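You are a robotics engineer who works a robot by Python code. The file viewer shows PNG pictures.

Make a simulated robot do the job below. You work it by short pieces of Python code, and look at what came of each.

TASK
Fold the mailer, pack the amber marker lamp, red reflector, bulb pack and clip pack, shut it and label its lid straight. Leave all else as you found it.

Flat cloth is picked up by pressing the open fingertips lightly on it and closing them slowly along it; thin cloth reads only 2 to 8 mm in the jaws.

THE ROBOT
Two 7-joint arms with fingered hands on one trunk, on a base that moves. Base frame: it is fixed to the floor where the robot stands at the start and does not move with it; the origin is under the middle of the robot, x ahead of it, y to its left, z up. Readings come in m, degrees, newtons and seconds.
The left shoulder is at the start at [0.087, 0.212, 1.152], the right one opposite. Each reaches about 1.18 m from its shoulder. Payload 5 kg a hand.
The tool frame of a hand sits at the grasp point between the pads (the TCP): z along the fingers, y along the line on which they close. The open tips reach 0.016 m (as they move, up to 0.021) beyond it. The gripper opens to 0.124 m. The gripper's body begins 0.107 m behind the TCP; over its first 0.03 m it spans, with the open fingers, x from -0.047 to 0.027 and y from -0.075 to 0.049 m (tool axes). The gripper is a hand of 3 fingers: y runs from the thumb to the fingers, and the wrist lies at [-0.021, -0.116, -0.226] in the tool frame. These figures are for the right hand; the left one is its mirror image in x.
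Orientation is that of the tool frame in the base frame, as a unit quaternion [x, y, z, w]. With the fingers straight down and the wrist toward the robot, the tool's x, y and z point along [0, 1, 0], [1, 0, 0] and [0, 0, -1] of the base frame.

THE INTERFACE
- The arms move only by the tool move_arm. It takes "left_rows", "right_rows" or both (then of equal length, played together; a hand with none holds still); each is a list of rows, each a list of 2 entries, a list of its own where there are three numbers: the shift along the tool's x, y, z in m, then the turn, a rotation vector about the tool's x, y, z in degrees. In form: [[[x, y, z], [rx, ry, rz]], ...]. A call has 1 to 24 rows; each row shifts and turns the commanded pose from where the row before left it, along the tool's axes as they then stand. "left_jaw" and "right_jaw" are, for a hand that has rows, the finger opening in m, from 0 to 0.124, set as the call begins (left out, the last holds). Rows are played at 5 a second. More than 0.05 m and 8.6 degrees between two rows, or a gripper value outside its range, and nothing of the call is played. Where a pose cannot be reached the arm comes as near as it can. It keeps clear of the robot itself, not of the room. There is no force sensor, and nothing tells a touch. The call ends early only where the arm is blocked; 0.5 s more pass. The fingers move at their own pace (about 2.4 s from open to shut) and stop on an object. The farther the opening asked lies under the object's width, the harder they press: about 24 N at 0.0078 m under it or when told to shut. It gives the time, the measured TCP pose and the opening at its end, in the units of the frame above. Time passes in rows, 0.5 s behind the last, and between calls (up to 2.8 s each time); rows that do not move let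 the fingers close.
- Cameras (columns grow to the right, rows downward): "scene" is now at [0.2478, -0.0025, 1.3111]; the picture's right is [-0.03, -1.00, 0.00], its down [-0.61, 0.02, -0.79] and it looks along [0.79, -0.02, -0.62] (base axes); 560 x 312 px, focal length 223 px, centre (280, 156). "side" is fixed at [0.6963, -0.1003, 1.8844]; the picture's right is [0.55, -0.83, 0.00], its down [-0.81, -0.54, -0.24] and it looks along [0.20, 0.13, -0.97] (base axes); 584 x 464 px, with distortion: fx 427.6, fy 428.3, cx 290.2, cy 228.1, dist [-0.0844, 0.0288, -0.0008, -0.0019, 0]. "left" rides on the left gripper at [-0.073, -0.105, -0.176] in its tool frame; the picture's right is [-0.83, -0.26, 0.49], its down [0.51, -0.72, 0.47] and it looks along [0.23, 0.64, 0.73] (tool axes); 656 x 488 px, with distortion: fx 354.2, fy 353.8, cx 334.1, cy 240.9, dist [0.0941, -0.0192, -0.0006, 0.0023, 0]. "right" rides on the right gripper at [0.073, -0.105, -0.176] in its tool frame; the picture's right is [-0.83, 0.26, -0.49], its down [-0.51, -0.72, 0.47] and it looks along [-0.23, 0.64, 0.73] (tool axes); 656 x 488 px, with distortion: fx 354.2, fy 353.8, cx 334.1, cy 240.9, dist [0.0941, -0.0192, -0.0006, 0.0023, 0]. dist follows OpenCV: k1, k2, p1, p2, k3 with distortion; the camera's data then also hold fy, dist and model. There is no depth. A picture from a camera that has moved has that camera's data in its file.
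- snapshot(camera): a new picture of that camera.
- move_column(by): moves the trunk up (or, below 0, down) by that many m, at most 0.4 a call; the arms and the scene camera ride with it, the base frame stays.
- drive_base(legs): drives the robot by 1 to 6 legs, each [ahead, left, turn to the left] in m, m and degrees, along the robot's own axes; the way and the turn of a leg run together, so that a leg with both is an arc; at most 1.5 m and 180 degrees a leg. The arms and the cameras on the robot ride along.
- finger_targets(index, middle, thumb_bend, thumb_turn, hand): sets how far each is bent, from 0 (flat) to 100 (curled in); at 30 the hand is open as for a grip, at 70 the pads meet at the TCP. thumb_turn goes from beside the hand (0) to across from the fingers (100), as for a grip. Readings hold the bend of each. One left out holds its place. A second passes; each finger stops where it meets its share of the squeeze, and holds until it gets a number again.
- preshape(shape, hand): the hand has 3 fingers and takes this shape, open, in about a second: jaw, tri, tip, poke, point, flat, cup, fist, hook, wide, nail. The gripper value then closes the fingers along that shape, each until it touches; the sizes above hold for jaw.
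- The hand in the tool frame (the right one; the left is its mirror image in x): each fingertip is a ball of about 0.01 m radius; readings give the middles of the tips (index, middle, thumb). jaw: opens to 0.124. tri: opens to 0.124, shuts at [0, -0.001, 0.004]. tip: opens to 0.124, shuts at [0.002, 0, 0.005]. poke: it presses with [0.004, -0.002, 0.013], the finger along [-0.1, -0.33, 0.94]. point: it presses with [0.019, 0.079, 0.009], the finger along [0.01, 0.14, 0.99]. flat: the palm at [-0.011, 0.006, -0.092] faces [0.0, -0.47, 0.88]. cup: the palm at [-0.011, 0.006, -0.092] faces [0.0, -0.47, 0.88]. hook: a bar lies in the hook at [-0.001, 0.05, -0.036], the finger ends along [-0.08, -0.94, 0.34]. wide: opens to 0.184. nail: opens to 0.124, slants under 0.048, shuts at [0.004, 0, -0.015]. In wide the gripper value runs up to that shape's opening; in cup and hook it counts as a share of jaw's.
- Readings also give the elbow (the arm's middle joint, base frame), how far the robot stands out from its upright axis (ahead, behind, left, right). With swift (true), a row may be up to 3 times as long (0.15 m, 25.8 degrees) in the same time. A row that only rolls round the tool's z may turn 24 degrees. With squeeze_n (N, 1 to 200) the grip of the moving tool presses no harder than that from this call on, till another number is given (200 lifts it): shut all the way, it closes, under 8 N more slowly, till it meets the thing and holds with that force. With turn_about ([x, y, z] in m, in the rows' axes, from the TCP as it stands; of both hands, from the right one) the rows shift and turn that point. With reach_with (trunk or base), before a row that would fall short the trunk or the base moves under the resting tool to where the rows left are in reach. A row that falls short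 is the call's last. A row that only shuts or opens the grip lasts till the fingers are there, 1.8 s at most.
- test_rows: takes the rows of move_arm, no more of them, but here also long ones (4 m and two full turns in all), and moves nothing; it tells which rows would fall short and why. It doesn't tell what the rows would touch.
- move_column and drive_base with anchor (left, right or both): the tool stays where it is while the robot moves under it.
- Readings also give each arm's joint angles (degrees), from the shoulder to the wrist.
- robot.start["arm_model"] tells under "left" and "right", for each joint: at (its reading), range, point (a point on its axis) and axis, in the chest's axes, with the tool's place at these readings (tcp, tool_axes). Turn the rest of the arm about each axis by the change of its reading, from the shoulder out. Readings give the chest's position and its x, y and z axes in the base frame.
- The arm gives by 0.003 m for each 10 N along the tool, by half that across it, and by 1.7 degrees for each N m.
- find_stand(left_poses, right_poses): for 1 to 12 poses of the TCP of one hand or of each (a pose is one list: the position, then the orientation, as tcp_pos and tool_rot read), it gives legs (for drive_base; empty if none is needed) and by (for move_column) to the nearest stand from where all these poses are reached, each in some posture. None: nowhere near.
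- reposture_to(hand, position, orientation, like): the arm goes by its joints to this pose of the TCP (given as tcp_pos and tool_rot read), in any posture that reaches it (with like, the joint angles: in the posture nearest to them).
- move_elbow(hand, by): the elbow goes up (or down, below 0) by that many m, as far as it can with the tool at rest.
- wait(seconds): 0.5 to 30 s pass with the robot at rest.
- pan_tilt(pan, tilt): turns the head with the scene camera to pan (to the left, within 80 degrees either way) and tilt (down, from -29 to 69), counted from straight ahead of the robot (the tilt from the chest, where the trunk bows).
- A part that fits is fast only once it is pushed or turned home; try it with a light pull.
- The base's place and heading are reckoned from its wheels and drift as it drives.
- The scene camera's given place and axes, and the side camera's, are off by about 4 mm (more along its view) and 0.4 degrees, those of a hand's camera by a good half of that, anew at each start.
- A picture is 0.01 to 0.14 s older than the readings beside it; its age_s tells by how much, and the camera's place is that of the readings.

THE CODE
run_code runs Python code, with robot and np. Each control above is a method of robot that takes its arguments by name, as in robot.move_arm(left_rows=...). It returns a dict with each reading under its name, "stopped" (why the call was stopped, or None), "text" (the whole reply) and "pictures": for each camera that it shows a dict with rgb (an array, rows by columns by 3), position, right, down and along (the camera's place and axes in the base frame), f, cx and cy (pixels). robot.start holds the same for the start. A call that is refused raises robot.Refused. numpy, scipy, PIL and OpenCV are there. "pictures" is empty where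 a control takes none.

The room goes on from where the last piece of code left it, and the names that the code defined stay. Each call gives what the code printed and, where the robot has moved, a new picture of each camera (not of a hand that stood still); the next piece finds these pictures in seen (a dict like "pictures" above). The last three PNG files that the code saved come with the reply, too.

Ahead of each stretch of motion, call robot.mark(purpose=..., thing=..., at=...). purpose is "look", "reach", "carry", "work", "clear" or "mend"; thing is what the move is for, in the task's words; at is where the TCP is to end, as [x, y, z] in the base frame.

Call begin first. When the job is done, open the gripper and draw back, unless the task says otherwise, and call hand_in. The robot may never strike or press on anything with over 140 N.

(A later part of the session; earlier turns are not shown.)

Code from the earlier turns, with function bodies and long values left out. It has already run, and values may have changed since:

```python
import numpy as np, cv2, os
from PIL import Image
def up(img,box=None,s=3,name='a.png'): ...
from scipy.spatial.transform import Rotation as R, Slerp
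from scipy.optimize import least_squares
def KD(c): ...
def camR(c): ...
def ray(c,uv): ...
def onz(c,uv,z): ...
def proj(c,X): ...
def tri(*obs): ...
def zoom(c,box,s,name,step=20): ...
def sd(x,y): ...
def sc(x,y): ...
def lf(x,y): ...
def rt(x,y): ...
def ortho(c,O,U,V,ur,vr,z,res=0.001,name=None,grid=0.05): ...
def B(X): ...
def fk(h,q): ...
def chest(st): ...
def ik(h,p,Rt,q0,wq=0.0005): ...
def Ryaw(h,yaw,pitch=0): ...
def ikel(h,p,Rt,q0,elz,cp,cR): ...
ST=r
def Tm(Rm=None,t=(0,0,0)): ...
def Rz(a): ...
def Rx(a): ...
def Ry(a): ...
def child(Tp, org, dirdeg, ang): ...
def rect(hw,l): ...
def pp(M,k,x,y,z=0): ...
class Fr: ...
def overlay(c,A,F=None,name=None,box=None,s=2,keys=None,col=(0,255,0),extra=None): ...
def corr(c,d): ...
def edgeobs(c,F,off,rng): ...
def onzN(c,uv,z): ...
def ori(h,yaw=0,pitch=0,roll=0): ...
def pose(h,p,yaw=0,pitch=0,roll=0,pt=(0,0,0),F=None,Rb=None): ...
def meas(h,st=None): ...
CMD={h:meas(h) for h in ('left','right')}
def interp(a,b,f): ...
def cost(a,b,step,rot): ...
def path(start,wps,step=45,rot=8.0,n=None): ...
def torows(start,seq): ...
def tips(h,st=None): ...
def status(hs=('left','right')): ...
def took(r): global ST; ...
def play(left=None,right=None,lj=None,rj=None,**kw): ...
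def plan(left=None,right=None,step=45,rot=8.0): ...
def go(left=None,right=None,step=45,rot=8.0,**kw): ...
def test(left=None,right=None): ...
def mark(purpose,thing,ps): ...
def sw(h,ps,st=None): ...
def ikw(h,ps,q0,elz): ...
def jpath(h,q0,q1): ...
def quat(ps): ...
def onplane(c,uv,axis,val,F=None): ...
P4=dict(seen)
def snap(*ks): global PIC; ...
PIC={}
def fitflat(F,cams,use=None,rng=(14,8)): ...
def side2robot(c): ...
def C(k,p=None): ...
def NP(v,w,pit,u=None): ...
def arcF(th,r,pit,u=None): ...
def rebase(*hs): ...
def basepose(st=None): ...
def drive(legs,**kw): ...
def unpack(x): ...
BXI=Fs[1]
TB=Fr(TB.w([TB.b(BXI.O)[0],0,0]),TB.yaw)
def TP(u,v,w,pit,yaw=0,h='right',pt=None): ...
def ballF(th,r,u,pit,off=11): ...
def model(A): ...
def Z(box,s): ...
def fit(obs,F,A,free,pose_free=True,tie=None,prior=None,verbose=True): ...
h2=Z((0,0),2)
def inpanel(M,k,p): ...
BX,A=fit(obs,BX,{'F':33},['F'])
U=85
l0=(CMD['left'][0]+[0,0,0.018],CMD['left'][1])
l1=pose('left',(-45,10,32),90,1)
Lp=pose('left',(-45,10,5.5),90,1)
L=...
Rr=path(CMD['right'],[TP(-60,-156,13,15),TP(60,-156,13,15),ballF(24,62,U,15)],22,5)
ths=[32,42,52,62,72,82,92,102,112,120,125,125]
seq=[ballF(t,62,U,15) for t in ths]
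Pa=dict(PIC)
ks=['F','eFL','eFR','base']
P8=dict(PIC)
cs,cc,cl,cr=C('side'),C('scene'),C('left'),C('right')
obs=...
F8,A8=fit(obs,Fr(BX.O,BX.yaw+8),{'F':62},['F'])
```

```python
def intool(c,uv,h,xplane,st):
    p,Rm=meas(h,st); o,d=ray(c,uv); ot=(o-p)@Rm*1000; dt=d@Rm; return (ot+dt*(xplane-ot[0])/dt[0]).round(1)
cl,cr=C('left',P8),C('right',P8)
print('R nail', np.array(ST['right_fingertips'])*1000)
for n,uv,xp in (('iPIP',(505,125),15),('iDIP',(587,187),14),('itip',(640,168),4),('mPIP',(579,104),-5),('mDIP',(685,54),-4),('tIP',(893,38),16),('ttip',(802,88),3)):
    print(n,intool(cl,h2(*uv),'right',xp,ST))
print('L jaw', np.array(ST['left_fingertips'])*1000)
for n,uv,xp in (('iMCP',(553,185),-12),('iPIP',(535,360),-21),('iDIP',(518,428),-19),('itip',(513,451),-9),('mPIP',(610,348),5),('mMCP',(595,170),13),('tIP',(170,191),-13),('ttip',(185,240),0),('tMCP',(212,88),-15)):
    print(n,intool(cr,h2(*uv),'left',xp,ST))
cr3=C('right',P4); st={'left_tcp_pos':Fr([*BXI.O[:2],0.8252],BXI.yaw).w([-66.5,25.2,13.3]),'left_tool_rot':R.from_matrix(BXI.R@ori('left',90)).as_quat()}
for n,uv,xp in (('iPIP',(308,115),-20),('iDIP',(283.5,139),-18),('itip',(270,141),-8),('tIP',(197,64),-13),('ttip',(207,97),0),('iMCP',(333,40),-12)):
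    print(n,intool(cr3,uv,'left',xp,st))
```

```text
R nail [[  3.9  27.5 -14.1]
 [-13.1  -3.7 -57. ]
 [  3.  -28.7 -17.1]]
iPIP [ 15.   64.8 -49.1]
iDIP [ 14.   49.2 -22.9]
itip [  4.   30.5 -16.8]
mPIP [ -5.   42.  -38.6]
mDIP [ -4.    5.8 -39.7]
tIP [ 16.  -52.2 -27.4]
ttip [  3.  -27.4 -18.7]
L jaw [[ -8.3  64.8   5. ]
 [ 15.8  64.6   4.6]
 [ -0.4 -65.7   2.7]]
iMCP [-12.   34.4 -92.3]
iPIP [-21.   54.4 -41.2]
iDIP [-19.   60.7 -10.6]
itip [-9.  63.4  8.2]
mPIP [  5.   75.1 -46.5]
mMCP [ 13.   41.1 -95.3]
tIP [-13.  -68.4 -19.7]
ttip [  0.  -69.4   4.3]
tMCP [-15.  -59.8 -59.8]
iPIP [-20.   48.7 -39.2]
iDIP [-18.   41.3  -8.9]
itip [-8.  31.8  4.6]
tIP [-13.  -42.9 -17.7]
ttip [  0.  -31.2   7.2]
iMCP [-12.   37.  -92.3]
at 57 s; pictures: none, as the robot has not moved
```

```python
from functools import lru_cache
@lru_cache(None)
def chain(kind,y,z):
    if kind=='f': o=np.array([37,-93.]); Ls=(53,32,21); cpl=0.62; sg=-1; x0=(15,30)
    else: o=np.array([-30,-105.]); Ls=(52,40,26); cpl=1.25; sg=1; x0=(-30,20)
    def pts(q):
        a=np.radians([q[0],q[0]+sg*q[1],q[0]+sg*q[1]*(1+cpl)]); p=[o]
        for L_,an in zip(Ls,a): p.append(p[-1]+L_*np.array([np.sin(an),np.cos(an)]))
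        return np.array(p)
    s=least_squares(lambda q:pts(q)[-1]-[y,z],x0,bounds=([-120,0],[120,115])); p=pts(s.x); p[-1]=[y,z]; return p
def hand(tp):
    # tp: 3 tips (mm, right-hand tool frame) -> list of (xyz, r, name)
    out=[]
    def cap(a,b,r1,r2,n):
        a=np.array(a,float);b=np.array(b,float); k=max(2,int(np.linalg.norm(b-a)/(0.6*min(r1,r2)))+1)
        for f in np.linspace(0,1,k): out.append((*(a+(b-a)*f),r1+(r2-r1)*f,n))
    for t,x0,n in ((tp[0],12,'idx'),(tp[1],-15,'mid')):
        p=chain('f',round(t[1]),round(t[2])); X=np.c_[np.linspace(x0,t[0],4),p]
        cap(X[0],X[1],12,11.5,n+'1'); cap(X[1],X[2],11,10,n+'2'); cap(X[2],X[3],9.5,9.5,n+'3')
    t=tp[2]; p=chain('t',round(t[1]),round(t[2])); X=np.c_[np.linspace(3,t[0],4),p]
    cap(X[0],X[1],22,16,'th1'); cap(X[1],X[2],12.5,13,'th2'); cap(X[2],X[3],11,10,'th3')
    cap((10,30,-103),(0,-40,-140),17,24,'palm'); cap((-17,32,-103),(-18,-40,-140),17,24,'palm')
    cap((-21,-62,-154),(-21,-116,-226),33,36,'wrist'); cap((-50,-116,-226),(8,-116,-226),45,45,'wrist')
    cap((73,-105,-178),(78,-115,-190),18,18,'cam'); cap((75,-110,-185),(-5,-75,-175),6,6,'cam')
    return np.array([o[:4] for o in out],float),np.array([o[4] for o in out])
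def curtips(h,st=None): return np.array((st or ST)[h+'_fingertips'])*1000*([1,1,1] if h=='right' else [-1,1,1])
def jawtips(w):
    y=w*500+10; return np.array([[8.5,y,5],[-16,y,5],[0,-y-0.5,3.]])
def spheres(h,ps,tp=None,F=None):
    F=F or BX; Sx,n=hand(curtips(h) if tp is None else np.array(tp,float)); X=Sx[:,:3]*([1,1,1] if h=='right' else [-1,1,1])
    return F.b(ps[0]+X@ps[1].T/1000),Sx[:,3],n
def polyd(T,poly,X):
    L=(X-T[:3,3])@T[:3,:3]; Pn=np.array(poly,float); a=Pn; b=np.roll(Pn,-1,0); d=b-a
    t=np.clip(((L[:,None,:2]-a)*d).sum(2)/(d*d).sum(1),0,1); e=np.linalg.norm(L[:,None,:2]-(a+t[...,None]*d),axis=2).min(1)
    y=L[:,None,1]; x=L[:,None,0]
    with np.errstate(all='ignore'): ins=(((a[:,1]>y)!=(b[:,1]>y))&(x<d[:,0]*(y-a[:,1])/d[:,1]+a[:,0])).sum(1)%2==1
    return np.hypot(np.where(ins,0,e),L[:,2])-1
def clear(sp,A,thr=8,table=True):
    X,r,n=sp; out=[]
    for k,(T,poly) in model(A).items():
        if k.startswith('slot'): continue
        d=polyd(T,poly,X)-r
        for nm in dict.fromkeys(n[d<thr]): out.append((round(float(d[n==nm].min())),k,str(nm)))
    if table:
        d=X[:,2]+2-r
        for nm in dict.fromkeys(n[d<thr]): out.append((round(float(d[n==nm].min())),'table',str(nm)))
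    return sorted(out)
def hh(a,b):
    d=np.linalg.norm(a[0][:,None]-b[0][None],axis=2)-a[1][:,None]-b[1][None]; i,j=np.unravel_index(d.argmin(),d.shape); return round(float(d.min())),str(a[2][i]),str(b[2][j])
def view(A,sps,name=None,sc=1.0,ctr=(0,0,110),size=(520,420)):
    ims=[]
    for ax in ((1,2),(0,2),(0,1)):
        im=np.full((size[1],size[0],3),255,np.uint8); c=np.array(ctr,float)
        f=lambda X:np.int32(np.c_[(X[:,ax[0]]-c[ax[0]])*sc+size[0]/2,size[1]/2-(X[:,ax[1]]-c[ax[1]])*sc])
        for sp,col in zip(sps,((0,120,255),(255,60,60),(0,160,0))):
            for q,r in zip(f(sp[0]),sp[1]): cv2.circle(im,tuple(q),int(r*sc),col,1)
        for k,(T,poly) in model(A).items(): cv2.polylines(im,[f(np.array([(T@[x,y,0,1])[:3] for x,y in poly]))],True,(90,50,0),2 if sc>1 else 1)
        ims.append(im)
    im=np.hstack(ims)
    if name: Image.fromarray(im).save(name)
    return im
BX=F8
im=overlay(C('scene',P8),A8,box=(130,120,420,290),s=4)
for h in ('left','right'):
    X,r,n=spheres(h,meas(h)); c=C('scene',P8); W=BX.w(X); q=(proj(c,W)-[130,120]+.5)*4; dist=(W-c['position'])@c['along']
    for qq,rr_,dd in list(zip(q,r,dist))[::2]: cv2.circle(im,tuple(np.int32(qq)),int(rr_/1000/dd*c['f']*4),(255,255,0),1)
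Image.fromarray(im).save('a.png')
Lp=pose('left',(-48,42,13.5),90,1,-22)
spL=spheres('left',Lp); print(clear(spL,{'F':155}))
for t,pit in ((50,20),(90,20),(125,25),(145,30),(155,32)):
    sp=spheres('right',ballF(t,62,-42,pit)); print(t,hh(sp,spL),clear(sp,{'F':t}))
view({'F':155},[spL,sp],'b.png');
```

```text
[(-3, 'base', 'idx3'), (-1, 'base', 'th3'), (-1, 'table', 'idx3'), (1, 'table', 'th3'), (2, 'oL', 'th3'), (6, 'base', 'mid3')]
50 (13, 'idx1', 'palm') [(-1, 'F', 'th3')]
90 (-28, 'idx1', 'palm') [(0, 'F', 'th3')]
125 (-30, 'idx1', 'palm') [(1, 'F', 'th3')]
145 (-30, 'idx1', 'palm') [(1, 'F', 'th3'), (8, 'F', 'th2')]
155 (-26, 'idx1', 'palm') [(1, 'F', 'th3'), (3, 'F', 'th2')]
at 57 s; pictures: a.png, b.png
```

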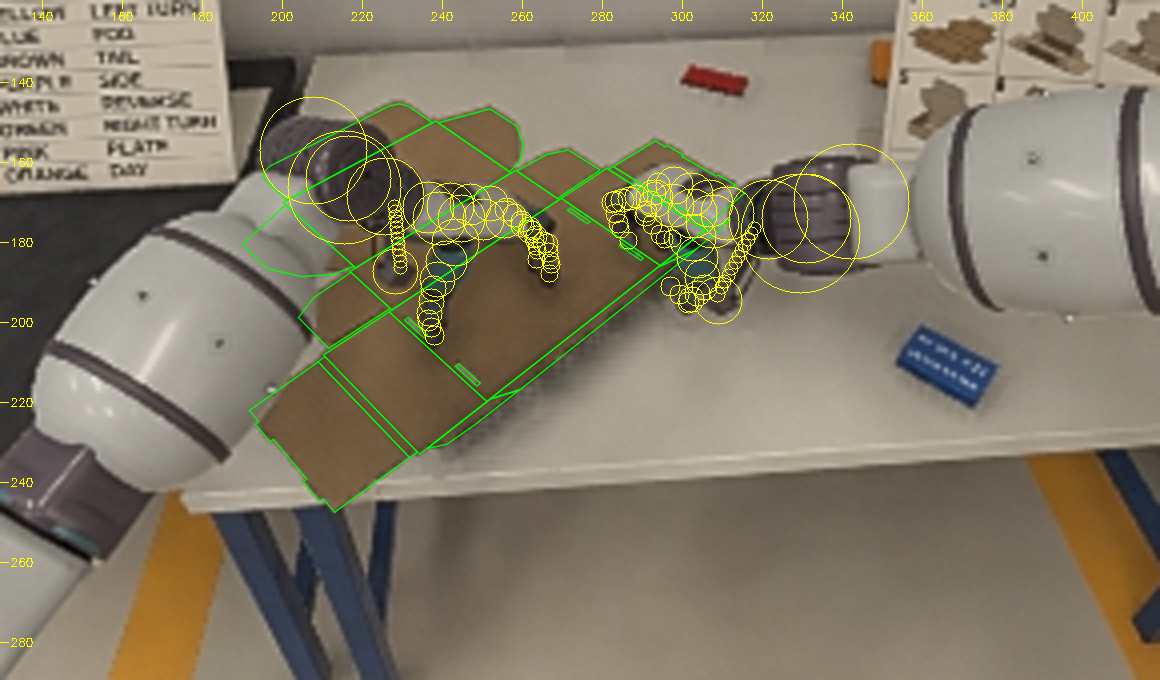

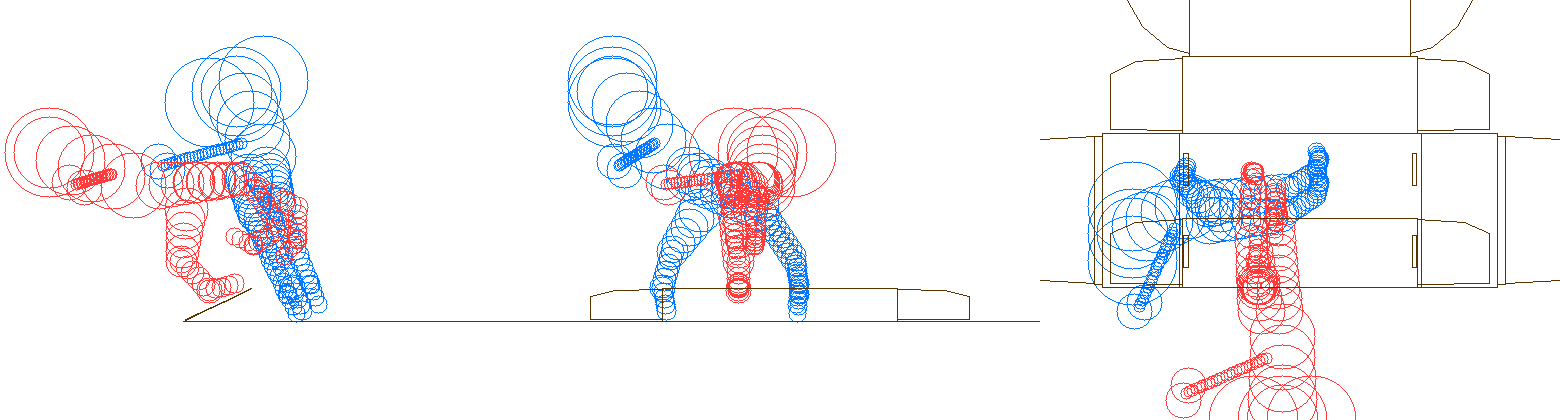

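```python
def lowest(h,ps,tp=None):
    X,r,n=spheres(h,ps,tp); return {k:round(float((X[:,2]-r)[n==k].min()),1) for k in ('idx3','mid3','th3')}
for roll,pit in ((22,2),(28,3)):
    Lp=pose('left',(-48,42,16),90,pit,roll); print(lowest('left',Lp))
    spL=spheres('left',Lp); print(clear(spL,{'F':155}))
    for t,pit in ((50,20),(90,20),(125,25),(145,30),(155,32)):
        sp=spheres('right',ballF(t,62,-42,pit)); print(t,hh(sp,spL))
view({'F':155},[spL,sp],'b.png');
rebase('right')
Lp=pose('left',(-48,42,16),90,2,25)
L=path(CMD['left'],[Lp],30,6)
Rr=path(CMD['right'],[TP(40,-150,40,20),ballF(47,62,-42,20)],25,5)+[ballF(t,62,-42,np.interp(t,[90,155],[20,32])) for t in (60,72,84,96,108,120,132,144,155)]
test(L+[Lp]*(len(Rr)-len(L)),Rr)
```

```text
{'idx3': 7.2, 'mid3': -1.8, 'th3': 1.1}
[(-2, 'base', 'mid3'), (0, 'table', 'mid3'), (1, 'base', 'th3'), (3, 'oL', 'th3'), (3, 'table', 'th3'), (7, 'base', 'idx3')]
50 (93, 'idx1', 'idx1')
90 (57, 'idx1', 'palm')
125 (26, 'idx1', 'palm')
145 (15, 'idx1', 'palm')
155 (12, 'idx1', 'palm')
{'idx3': 9.4, 'mid3': -1.9, 'th3': 0.1}
[(-2, 'base', 'mid3'), (0, 'base', 'th3'), (0, 'table', 'mid3'), (2, 'oL', 'th3'), (2, 'table', 'th3')]
50 (99, 'idx2', 'idx3')
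90 (67, 'idx1', 'palm')
125 (36, 'idx1', 'palm')
145 (25, 'idx1', 'palm')
155 (21, 'idx1', 'palm')
every row is in reach
left fingertips at the last pose, as now bent (base frame): [[0.628, 0.248, 0.844], [0.634, 0.269, 0.834], [0.504, 0.289, 0.838]]
right fingertips at the last pose, as now bent (base frame): [[0.569, 0.253, 0.888], [0.572, 0.2, 0.907], [0.557, 0.204, 0.86]]
at 57 s; pictures: scene, side, b.png
```

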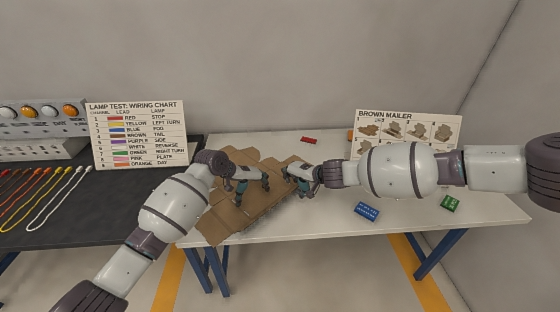

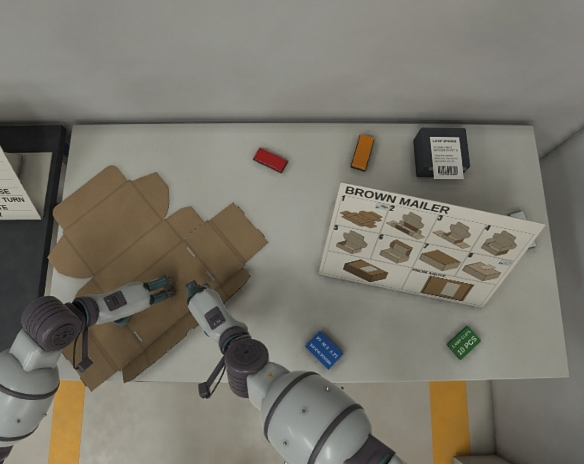

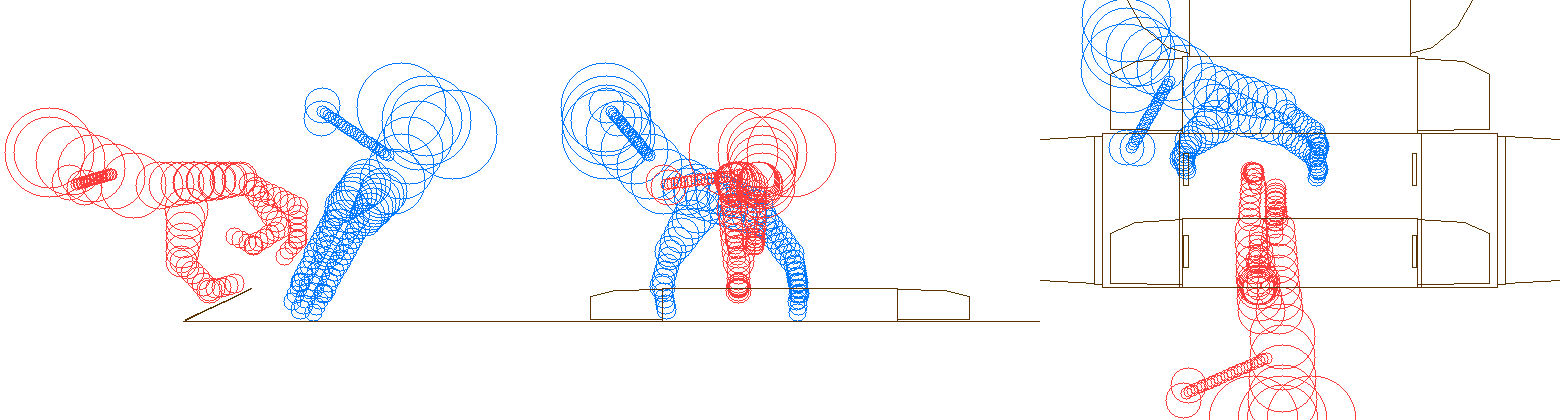

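```python
U=-38
l0=(meas('left')[0]+[0,0,0.012],CMD['left'][1]); l1=pose('left',(-42,37,30),90,3,26); Lp=pose('left',(-42,36,8.5),90,3,26)
L=path(CMD['left'],[l0],11)+path(l0,[l1],30,7)+path(l1,[pose('left',(-42,36,18),90,3,26),Lp],5)
Rr=path(CMD['right'],[TP(55,-140,42,15),TP(-25,-140,42,15),ballF(47,66,U,17)],18,5)
for p in Rr[::2]: print(clear(spheres('right',p),{'F':50},5))
mark('reach','mailer base and front wall',Lp)
play(left=L,right=Rr); status(); snap('left','right'); Pb=dict(PIC)
ths=[58,70,82,94,106,118]
seq=[ballF(t,np.interp(t,[50,120],[65,62]),U,np.interp(t,[50,90,155],[17,20,32])) for t in ths]
mark('work','mailer front wall',ballF(152,62,U,32))
play(right=seq); status(); snap('left','right')
overlay(C('left',Pb),{'F':50},name='a.png',keys=ks); overlay(C('left'),{'F':118},name='b.png',keys=ks); overlay(C('right'),{'F':118},name='c.png',keys=ks);
```

```text
[]
[]
[]
[(3, 'F', 'th3')]
left tcp [-42.2  41.   18.1] err [-0.2  5.   9.6] [ 0.5 -1.2  0.3] w 0.1094 jaw [34.0, 35.0, 35.0, 98.0] elb [-526. -112.  190.] q [ 55.  19. -23.  63.  72. -74. -31.]
   tips [[22.6, 31.6, 21.9], [22.2, 52.1, 12.3], [-107.8, 39.9, 9.8]]
right tcp [-35.  -95.9  33.3] err [-0.2  1.3  0.2] [-0.1 -0.1  0. ] w 0.0364 nail [70.0, 93.0, 50.0, 100.0] elb [ 120. -646.  413.] q [  91.   38. -109.  101.   17.  -24.   68.]
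   tips [[-39.0, -73.7, 54.8], [-22.0, -116.1, 86.8], [-37.8, -129.2, 40.1]]
left tcp [-42.3  41.4  19.6] err [-0.3  5.4 11.1] [ 0.5 -1.3  0.6] w 0.1116 jaw [34.0, 33.0, 35.0, 98.0] elb [-526. -112.  190.] q [ 55.  19. -23.  63.  72. -74. -31.]
   tips [[22.5, 32.4, 23.5], [25.7, 55.6, 13.0], [-108.0, 40.1, 11.2]]
right tcp [-34.8 -22.3  58.9] err [0.  1.8 1.9] [-0.1 -0.   0.1] w 0.0364 nail [70.0, 93.0, 50.0, 100.0] elb [ 101. -622.  376.] q [  86.   34. -101.   94.    9.  -20.   71.]
   tips [[-38.7, -3.3, 83.3], [-21.6, -49.7, 109.0], [-37.1, -55.9, 60.2]]
at 62 s; pictures: scene, right, left, side, a.png, b.png, c.png
```

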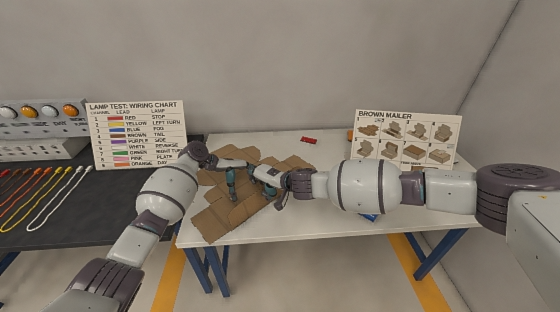

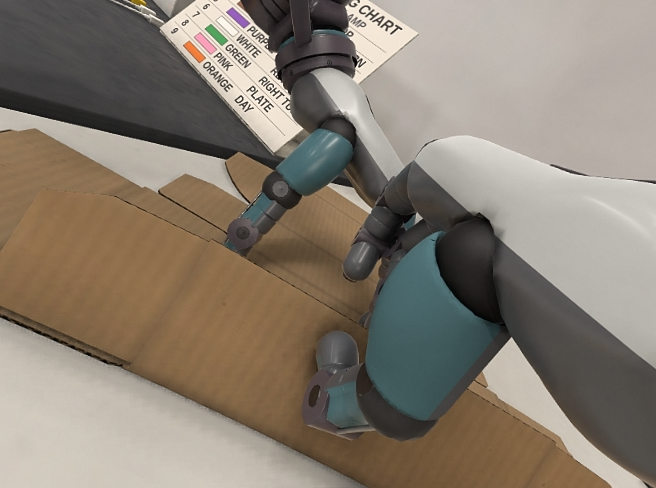

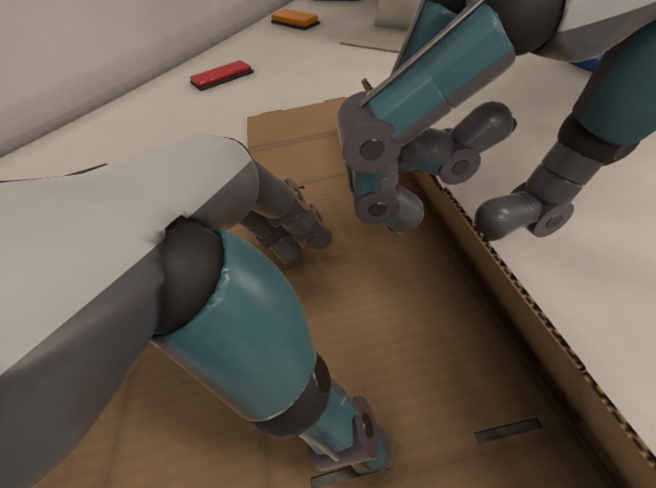

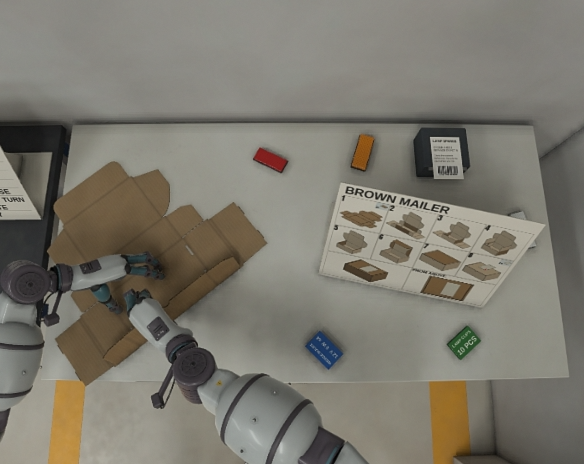

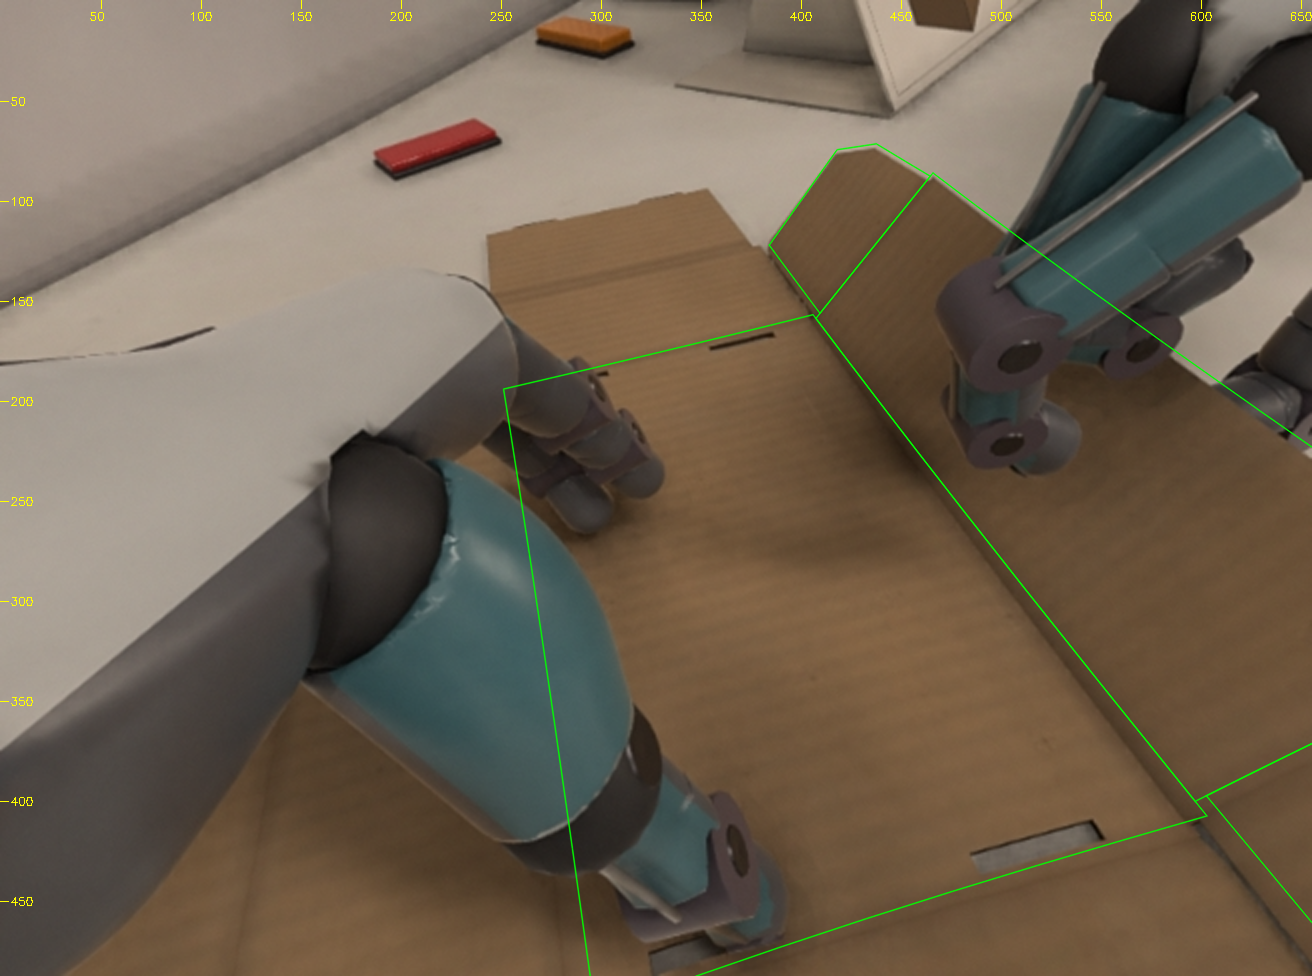

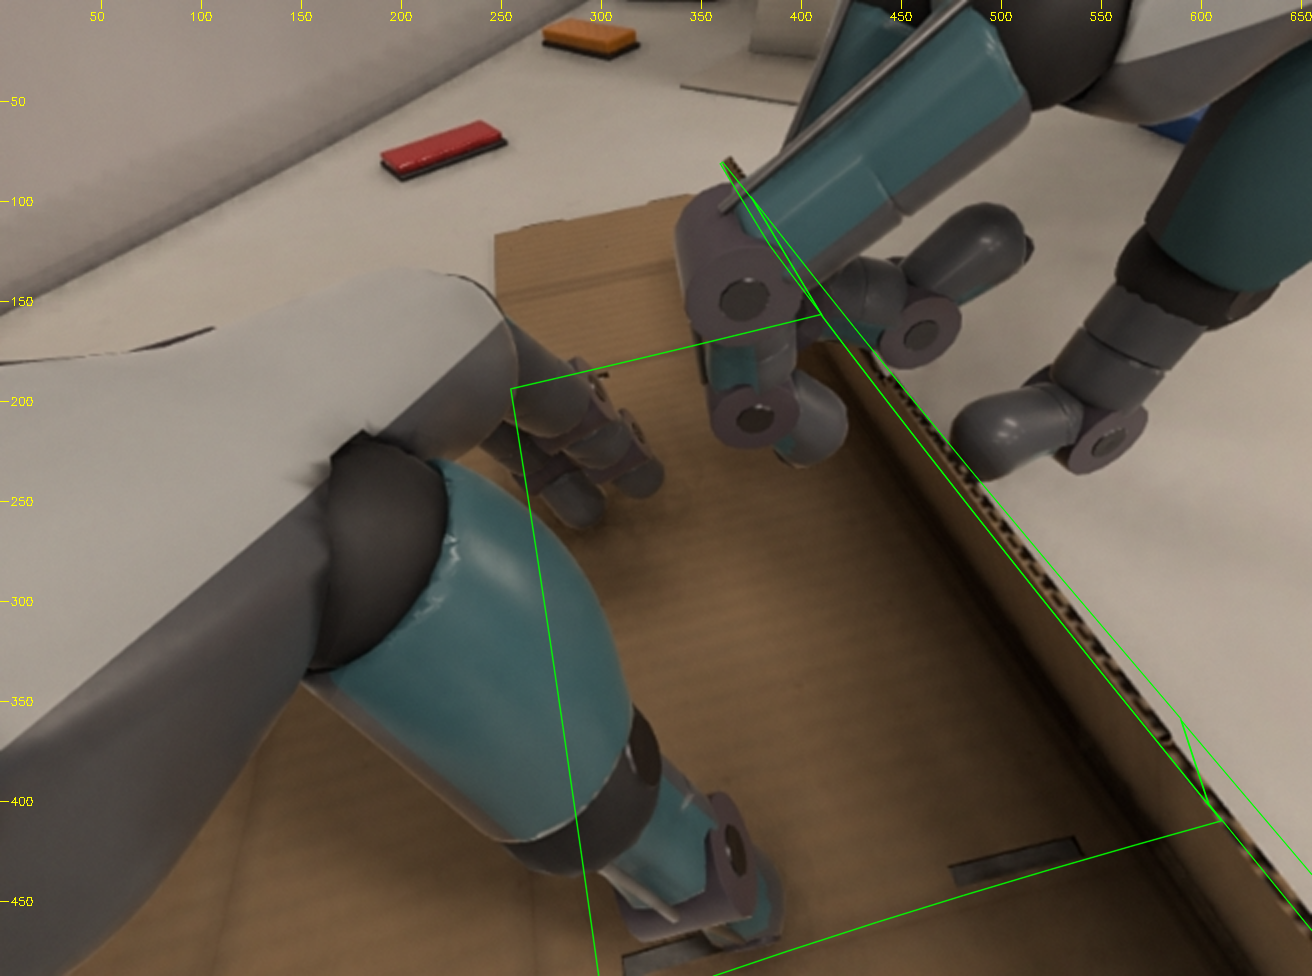

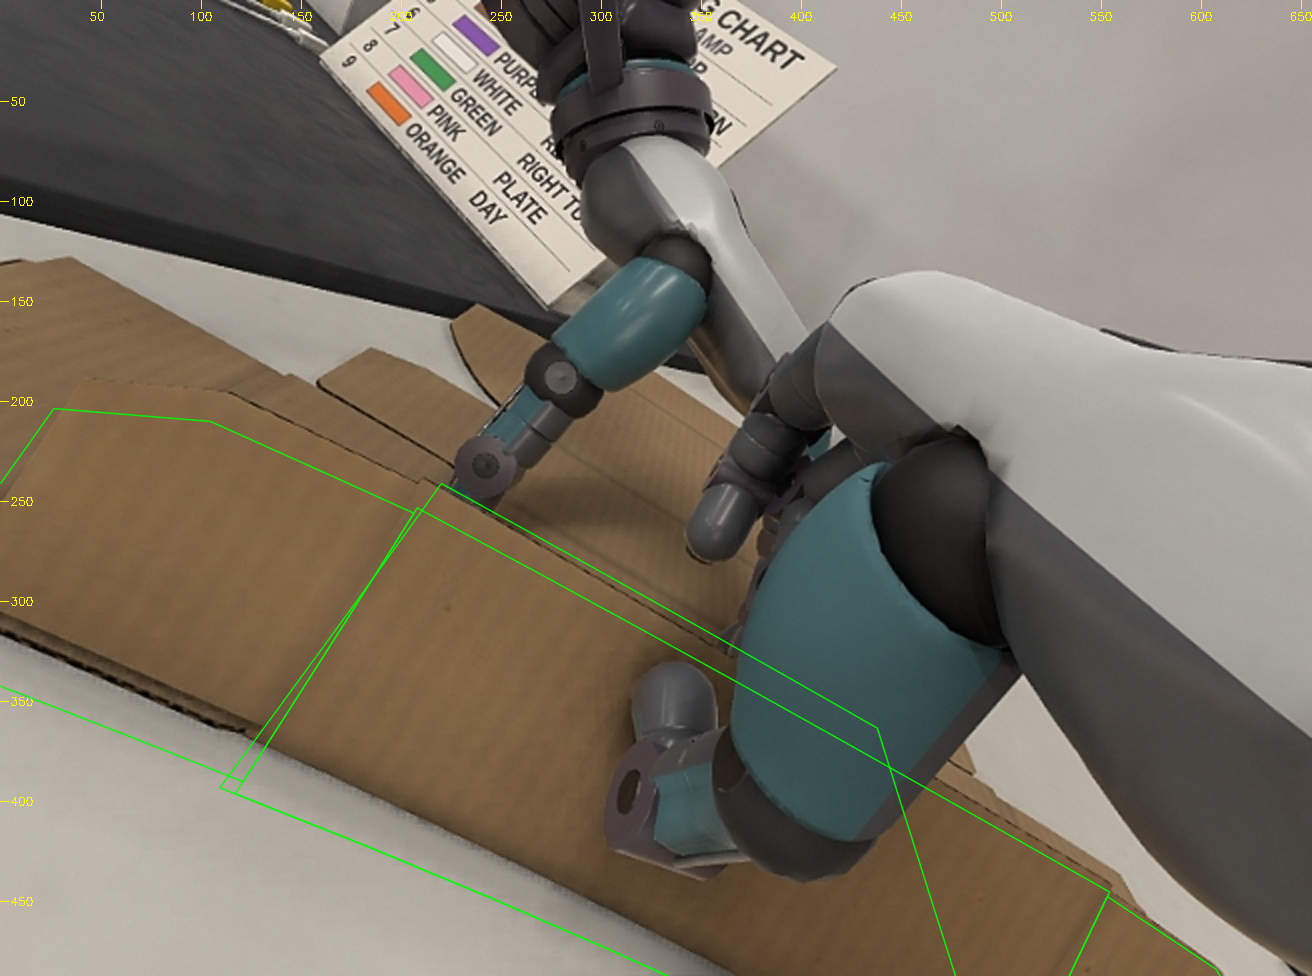

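```python
snap('side'); cs,cl,cr=C('side'),C('left'),C('right')
obs=[(cl,h2(1016,862),'base',(-114,-41)),(cl,h2(495,235),'iR',(-70.5,73.7)),(cl,h2(727,157),'eFR',(59,72)),
(cr,h2(425,478),'F',(117.5,76)),(cr,h2(82,379),'eFL',(-59,72)),(cr,h2(230,392),'eFL',(-71.5,47)),(cr,h2(318,382),'eBL',(3.5,72)),(cr,h2(371,348),'eBL',(59,72)),(cr,h2(246,731),'base',(-119,-77)),(cr,h2(70,258),'iL',(70.5,73.7)),
(cs,(233,202.5),'iR',(-70.5,73.7)),(cs,(267.5,242),'iR',(70.5,73.7)),(cs,(85.5,385),'iL',(-70.5,73.7))]
F9,A9=fit(obs,BX,{'F':110},['F','tilt','roll','B']); 
print([inpanel(model(A9),'F',F9.b(BX.w(t))).round(1) for t in tips('right')])
```

```text
dpose [-1.2 10.2 -2.1] {'F': 112.4, 'tilt': -0.1, 'roll': -0.0, 'B': 0.5} res [1.5 0.5 0.8 0.9 1.2 1.  1.4 0.  1.  0.4 1.3 0.9 0.5]
[array([ 36.9, 101.9,  25.4]), array([ 18.1, 108.3, -26.6]), array([ 33.4,  60.6, -14.4])]
at 62 s; pictures: none, as the robot has not moved
```

```python
BX=F9; U=-34
spL=spheres('left',meas('left'))
seq=[ballF(t,61,U,np.interp(t,[110,152],[25,33]),13) for t in (122,131,139,146,152,153,153)]
print([hh(spheres('right',p),spL) for p in seq])
play(right=seq); status(); snap('left','right'); Pa=dict(PIC)
back=[ballF(t,61,U,np.interp(t,[110,152],[22,33]),13) for t in (140,126,112,98,84,72)]
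mark('clear','mailer front wall',back[-1])
play(right=back); snap()
overlay(C('left',Pa),{'F':153},name='a.png',keys=ks); overlay(C('left'),{'F':88},name='b.png',keys=ks); overlay(C('right'),{'F':88},name='c.png',keys=ks);
```

```text
[(27, 'idx1', 'palm'), (20, 'idx1', 'palm'), (15, 'idx1', 'palm'), (11, 'idx1', 'palm'), (8, 'idx1', 'palm'), (8, 'idx1', 'palm'), (8, 'idx1', 'palm')]
left tcp [-42.8  28.3  19.4] err [-1.1  4.  10.9] [ 0.6 -0.9  0.5] w 0.1125 jaw [34.0, 35.0, 32.0, 98.0] elb [-516. -142.  193.] q [ 55.  19. -24.  62.  72. -74. -31.]
   tips [[22.2, 21.5, 22.9], [20.2, 42.2, 12.8], [-108.4, 24.5, 11.4]]
right tcp [-29.8   5.8  46.4] err [1.  0.9 5.5] [-0.1 -0.  -0. ] w 0.0359 nail [70.0, 93.0, 50.0, 100.0] elb [  91. -625.  298.] q [ 74.  31. -87.  88.  -5. -18.  73.]
   tips [[-33.7, 21.2, 73.2], [-16.7, -28.3, 92.2], [-32.3, -26.2, 45.6]]
at 67 s; pictures: scene, right, side, a.png, b.png, c.png
```

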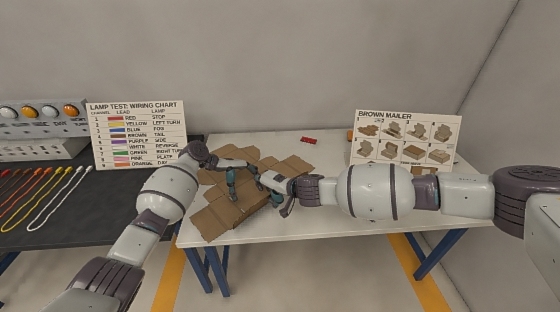

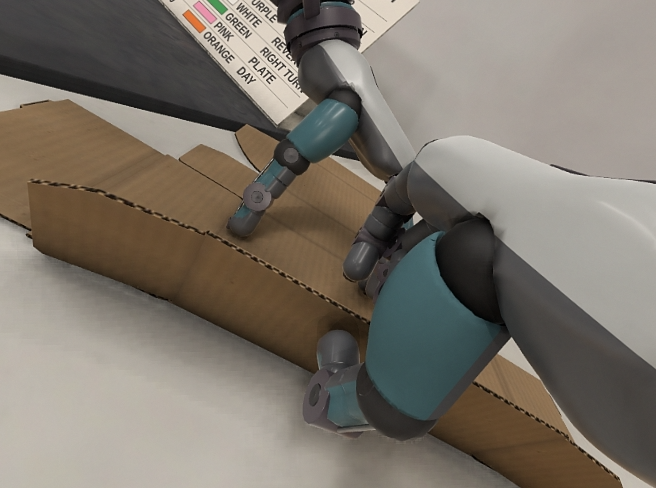

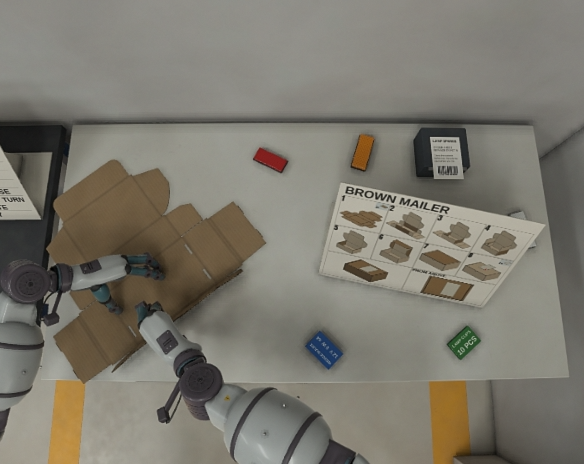

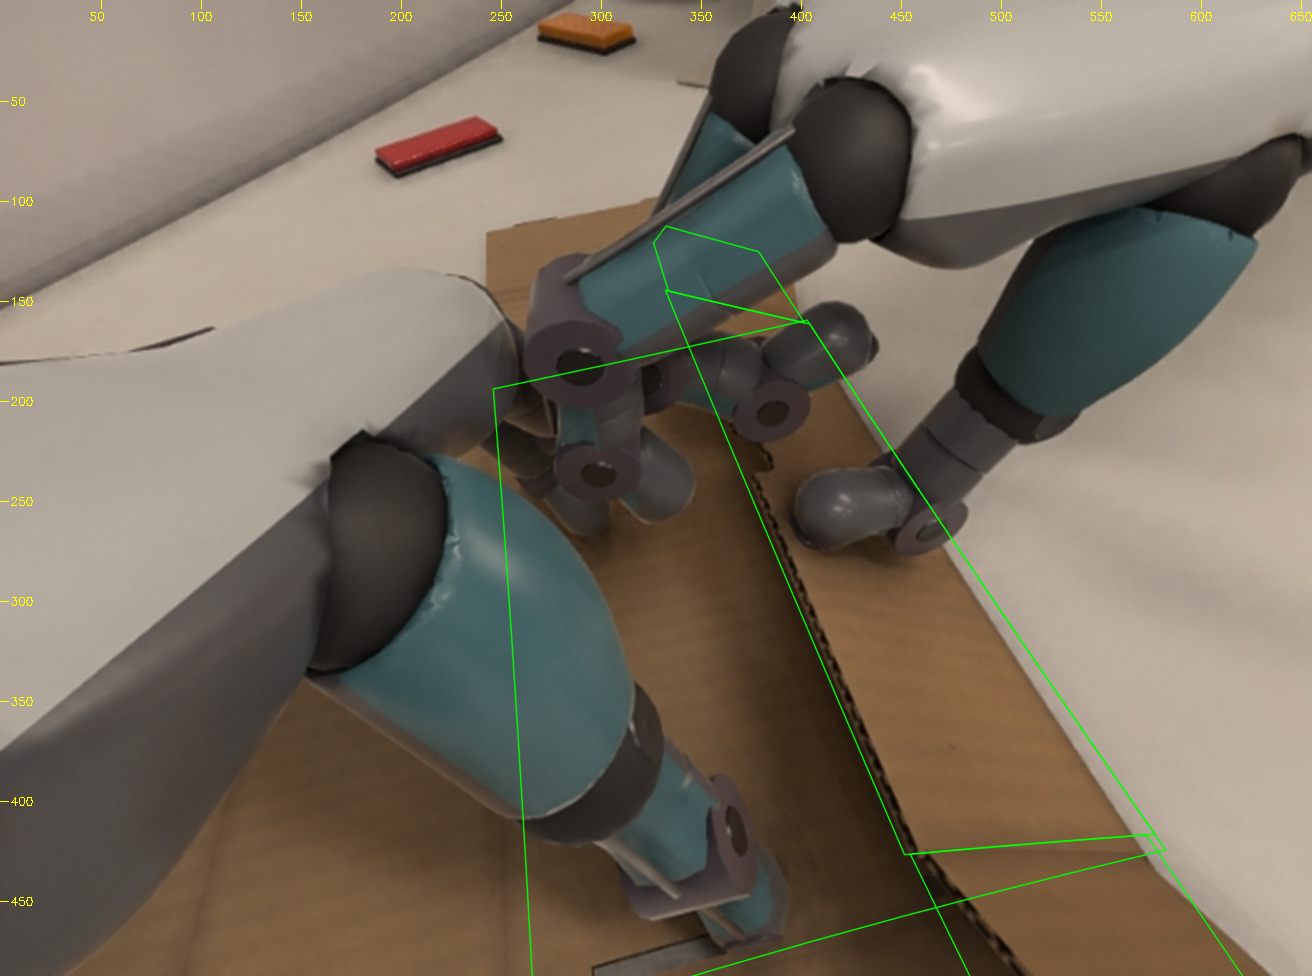

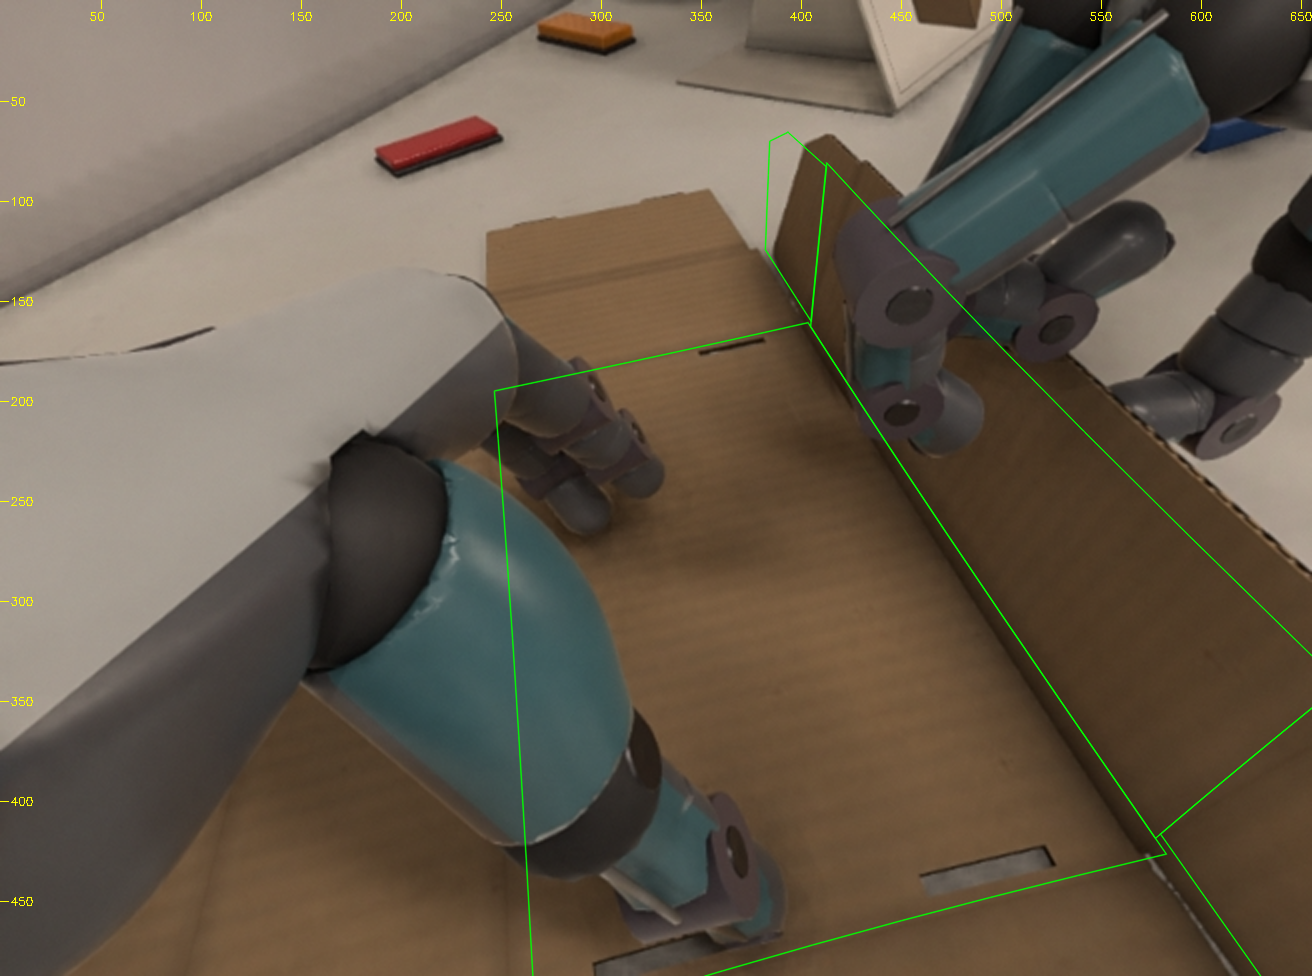

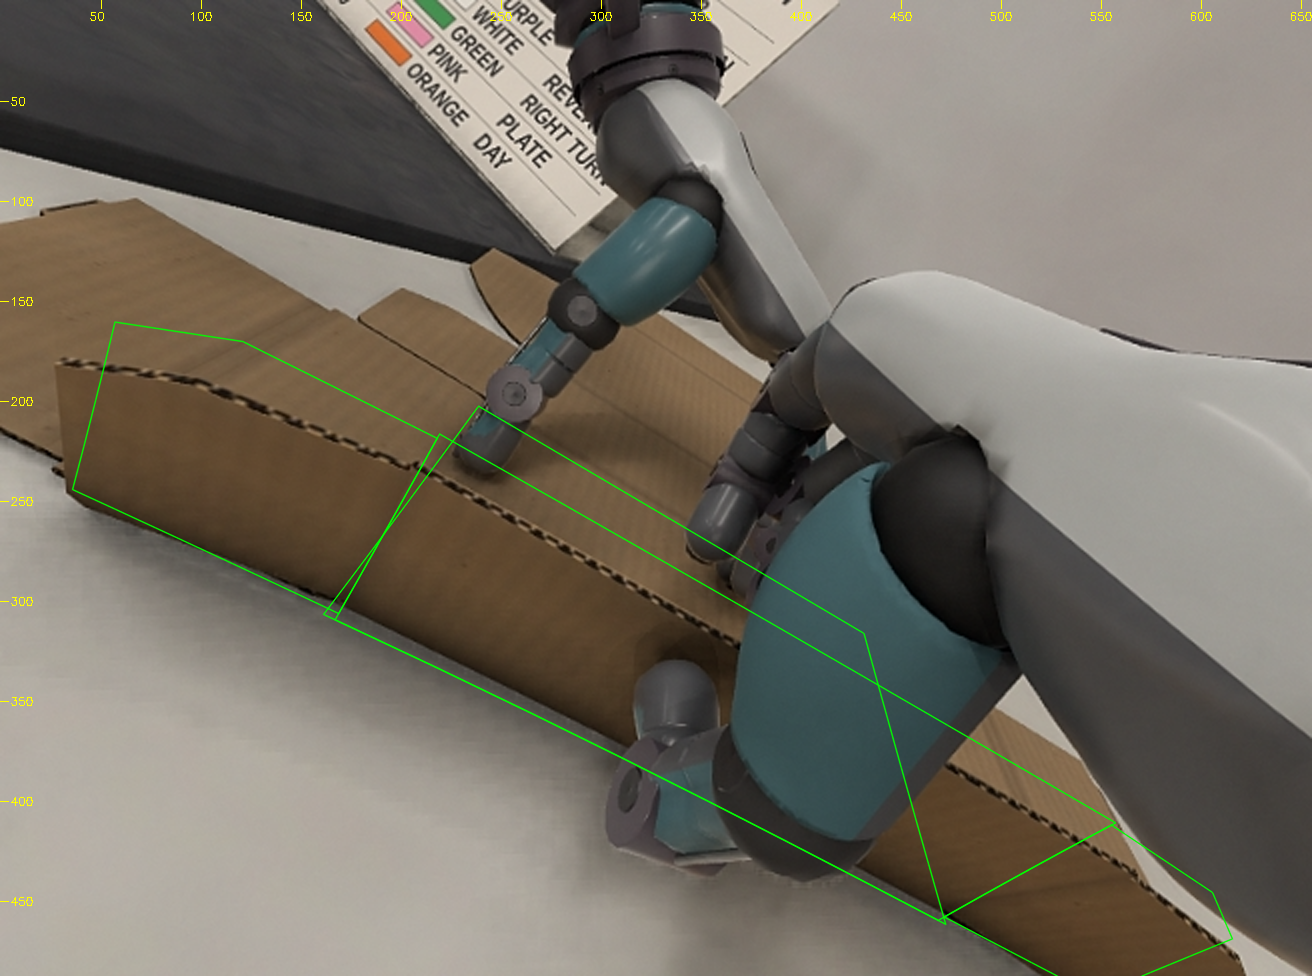

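```python
P10=dict(PIC); cs,cl,cr=C('side'),C('left'),C('right')
obs=[(cl,h2(987,871),'base',(-114,-41)),(cl,h2(732,347),'base',(114,-41)),(cl,h2(486,233),'iR',(-70.5,73.7)),(cl,h2(709,189),'iR',(70.5,73.7)),(cl,h2(805,144),'eFR',(59,72)),(cl,h2(829,134),'eFR',(71.5,47)),(cl,h2(866,161),'F',(-117.5,76)),
(cr,h2(413,465),'F',(117.5,76)),(cr,h2(57,363),'eFL',(-59,72)),(cr,h2(358,318),'eBL',(3.5,72)),(cr,h2(402,288),'eBL',(59,72)),(cr,h2(135,199),'iL',(70.5,73.7)),
(cs,(232,201.5),'iR',(-70.5,73.7)),(cs,(266,242),'iR',(70.5,73.7)),(cs,(82,382),'iL',(-70.5,73.7))]
F10,A10=fit(obs,BX,{'F':73},['F','eFL','eFR']); BX=F10
print([inpanel(model(A10),'F',t).round(1) for t in tips('right')]); status()
print('table frame',TB.b(BX.O),BX.yaw-TB.yaw, 'robot',TB.b([*ST['robot x, y, heading'][:2],0]),ST['robot x, y, heading'][2]-TB.yaw-90)
```

```text
dpose [-0.   5.5 -0.6] {'F': 73.1, 'eFL': -5.9, 'eFR': -5.3} res [2.4 0.5 0.4 0.5 0.1 0.2 1.  0.6 1.5 1.1 0.6 0.7 1.8 0.5 1. ]
[array([33.6, 66.8, 38.9]), array([ 16.3, 106.8,   4.2]), array([ 31.8,  64.7, -17.5])]
left tcp [-43.7  22.6  19.9] err [-1.8  4.2 11.4] [ 0.6 -0.9  0.3] w 0.1097 jaw [34.0, 35.0, 35.0, 98.0] elb [-518. -152.  191.] q [ 55.  19. -24.  62.  72. -75. -31.]
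   tips [[21.5, 16.3, 23.4], [20.4, 37.5, 13.4], [-109.4, 17.4, 12.5]]
right tcp [-29.7 -79.5  50.9] err [0.3 1.2 1.7] [-0.1  0.2 -0.3] w 0.0364 nail [70.0, 93.0, 50.0, 100.0] elb [ 142. -652.  382.] q [  86.   37. -102.   99.   11.  -25.   71.]
   tips [[-33.6, -59.3, 74.2], [-16.3, -104.1, 102.4], [-31.8, -112.6, 55.8]]
table frame [-65.7931 224.3825   0.    ] 38.13909066427844 robot [ -43.2661 -589.3393 -822.7   ] -3.1214609918750114
at 67 s; pictures: none, as the robot has not moved
```

```python
AN={'F':73,'eFL':-5,'eFR':-5}
B1=Fr(TB.w([-20,130,0]),TB.yaw+38)
up=pose('left',(-110,55,85),85,0,35)
mark('clear','mailer base',up)
l0=(meas('left')[0]+[0,0,0.015],CMD['left'][1])
play(left=path(CMD['left'],[l0],14)+path(l0,[up],35))
took(robot.preshape(shape='poke',hand='left')); took(robot.preshape(shape='jaw',hand='right'))
status(); POKE=curtips('left'); print(POKE)
```

```text
left tcp [-110.4   56.9   88.5] err [-0.4  1.9  3.5] [ 0.3 -0.1  0.1] w 0.0 poke [70.0, 93.0, 100.0, 100.0] elb [-549. -120.  214.] q [ 57.  24. -19.  64.  78. -86. -24.]
   tips [[-107.9, 51.1, 86.3], [-119.3, 99.4, 128.0], [-116.4, 78.4, 134.4]]
right tcp [-30.1 -78.1  50.4] err [-0.2  2.6  1.2] [-0.2  0.2 -0.3] w 0.1112 jaw [32.0, 36.0, 34.0, 98.0] elb [ 142. -652.  382.] q [  86.   37. -102.   99.   11.  -25.   71.]
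   tips [[-38.7, -12.8, 72.5], [-15.6, -19.1, 68.6], [-30.4, -141.6, 22.4]]
[[  3.7   2.    5.2]
 [-13.   -5.  -57. ]
 [  8.   -4.  -50.3]]
at 71 s; pictures: scene, right, left, side
```

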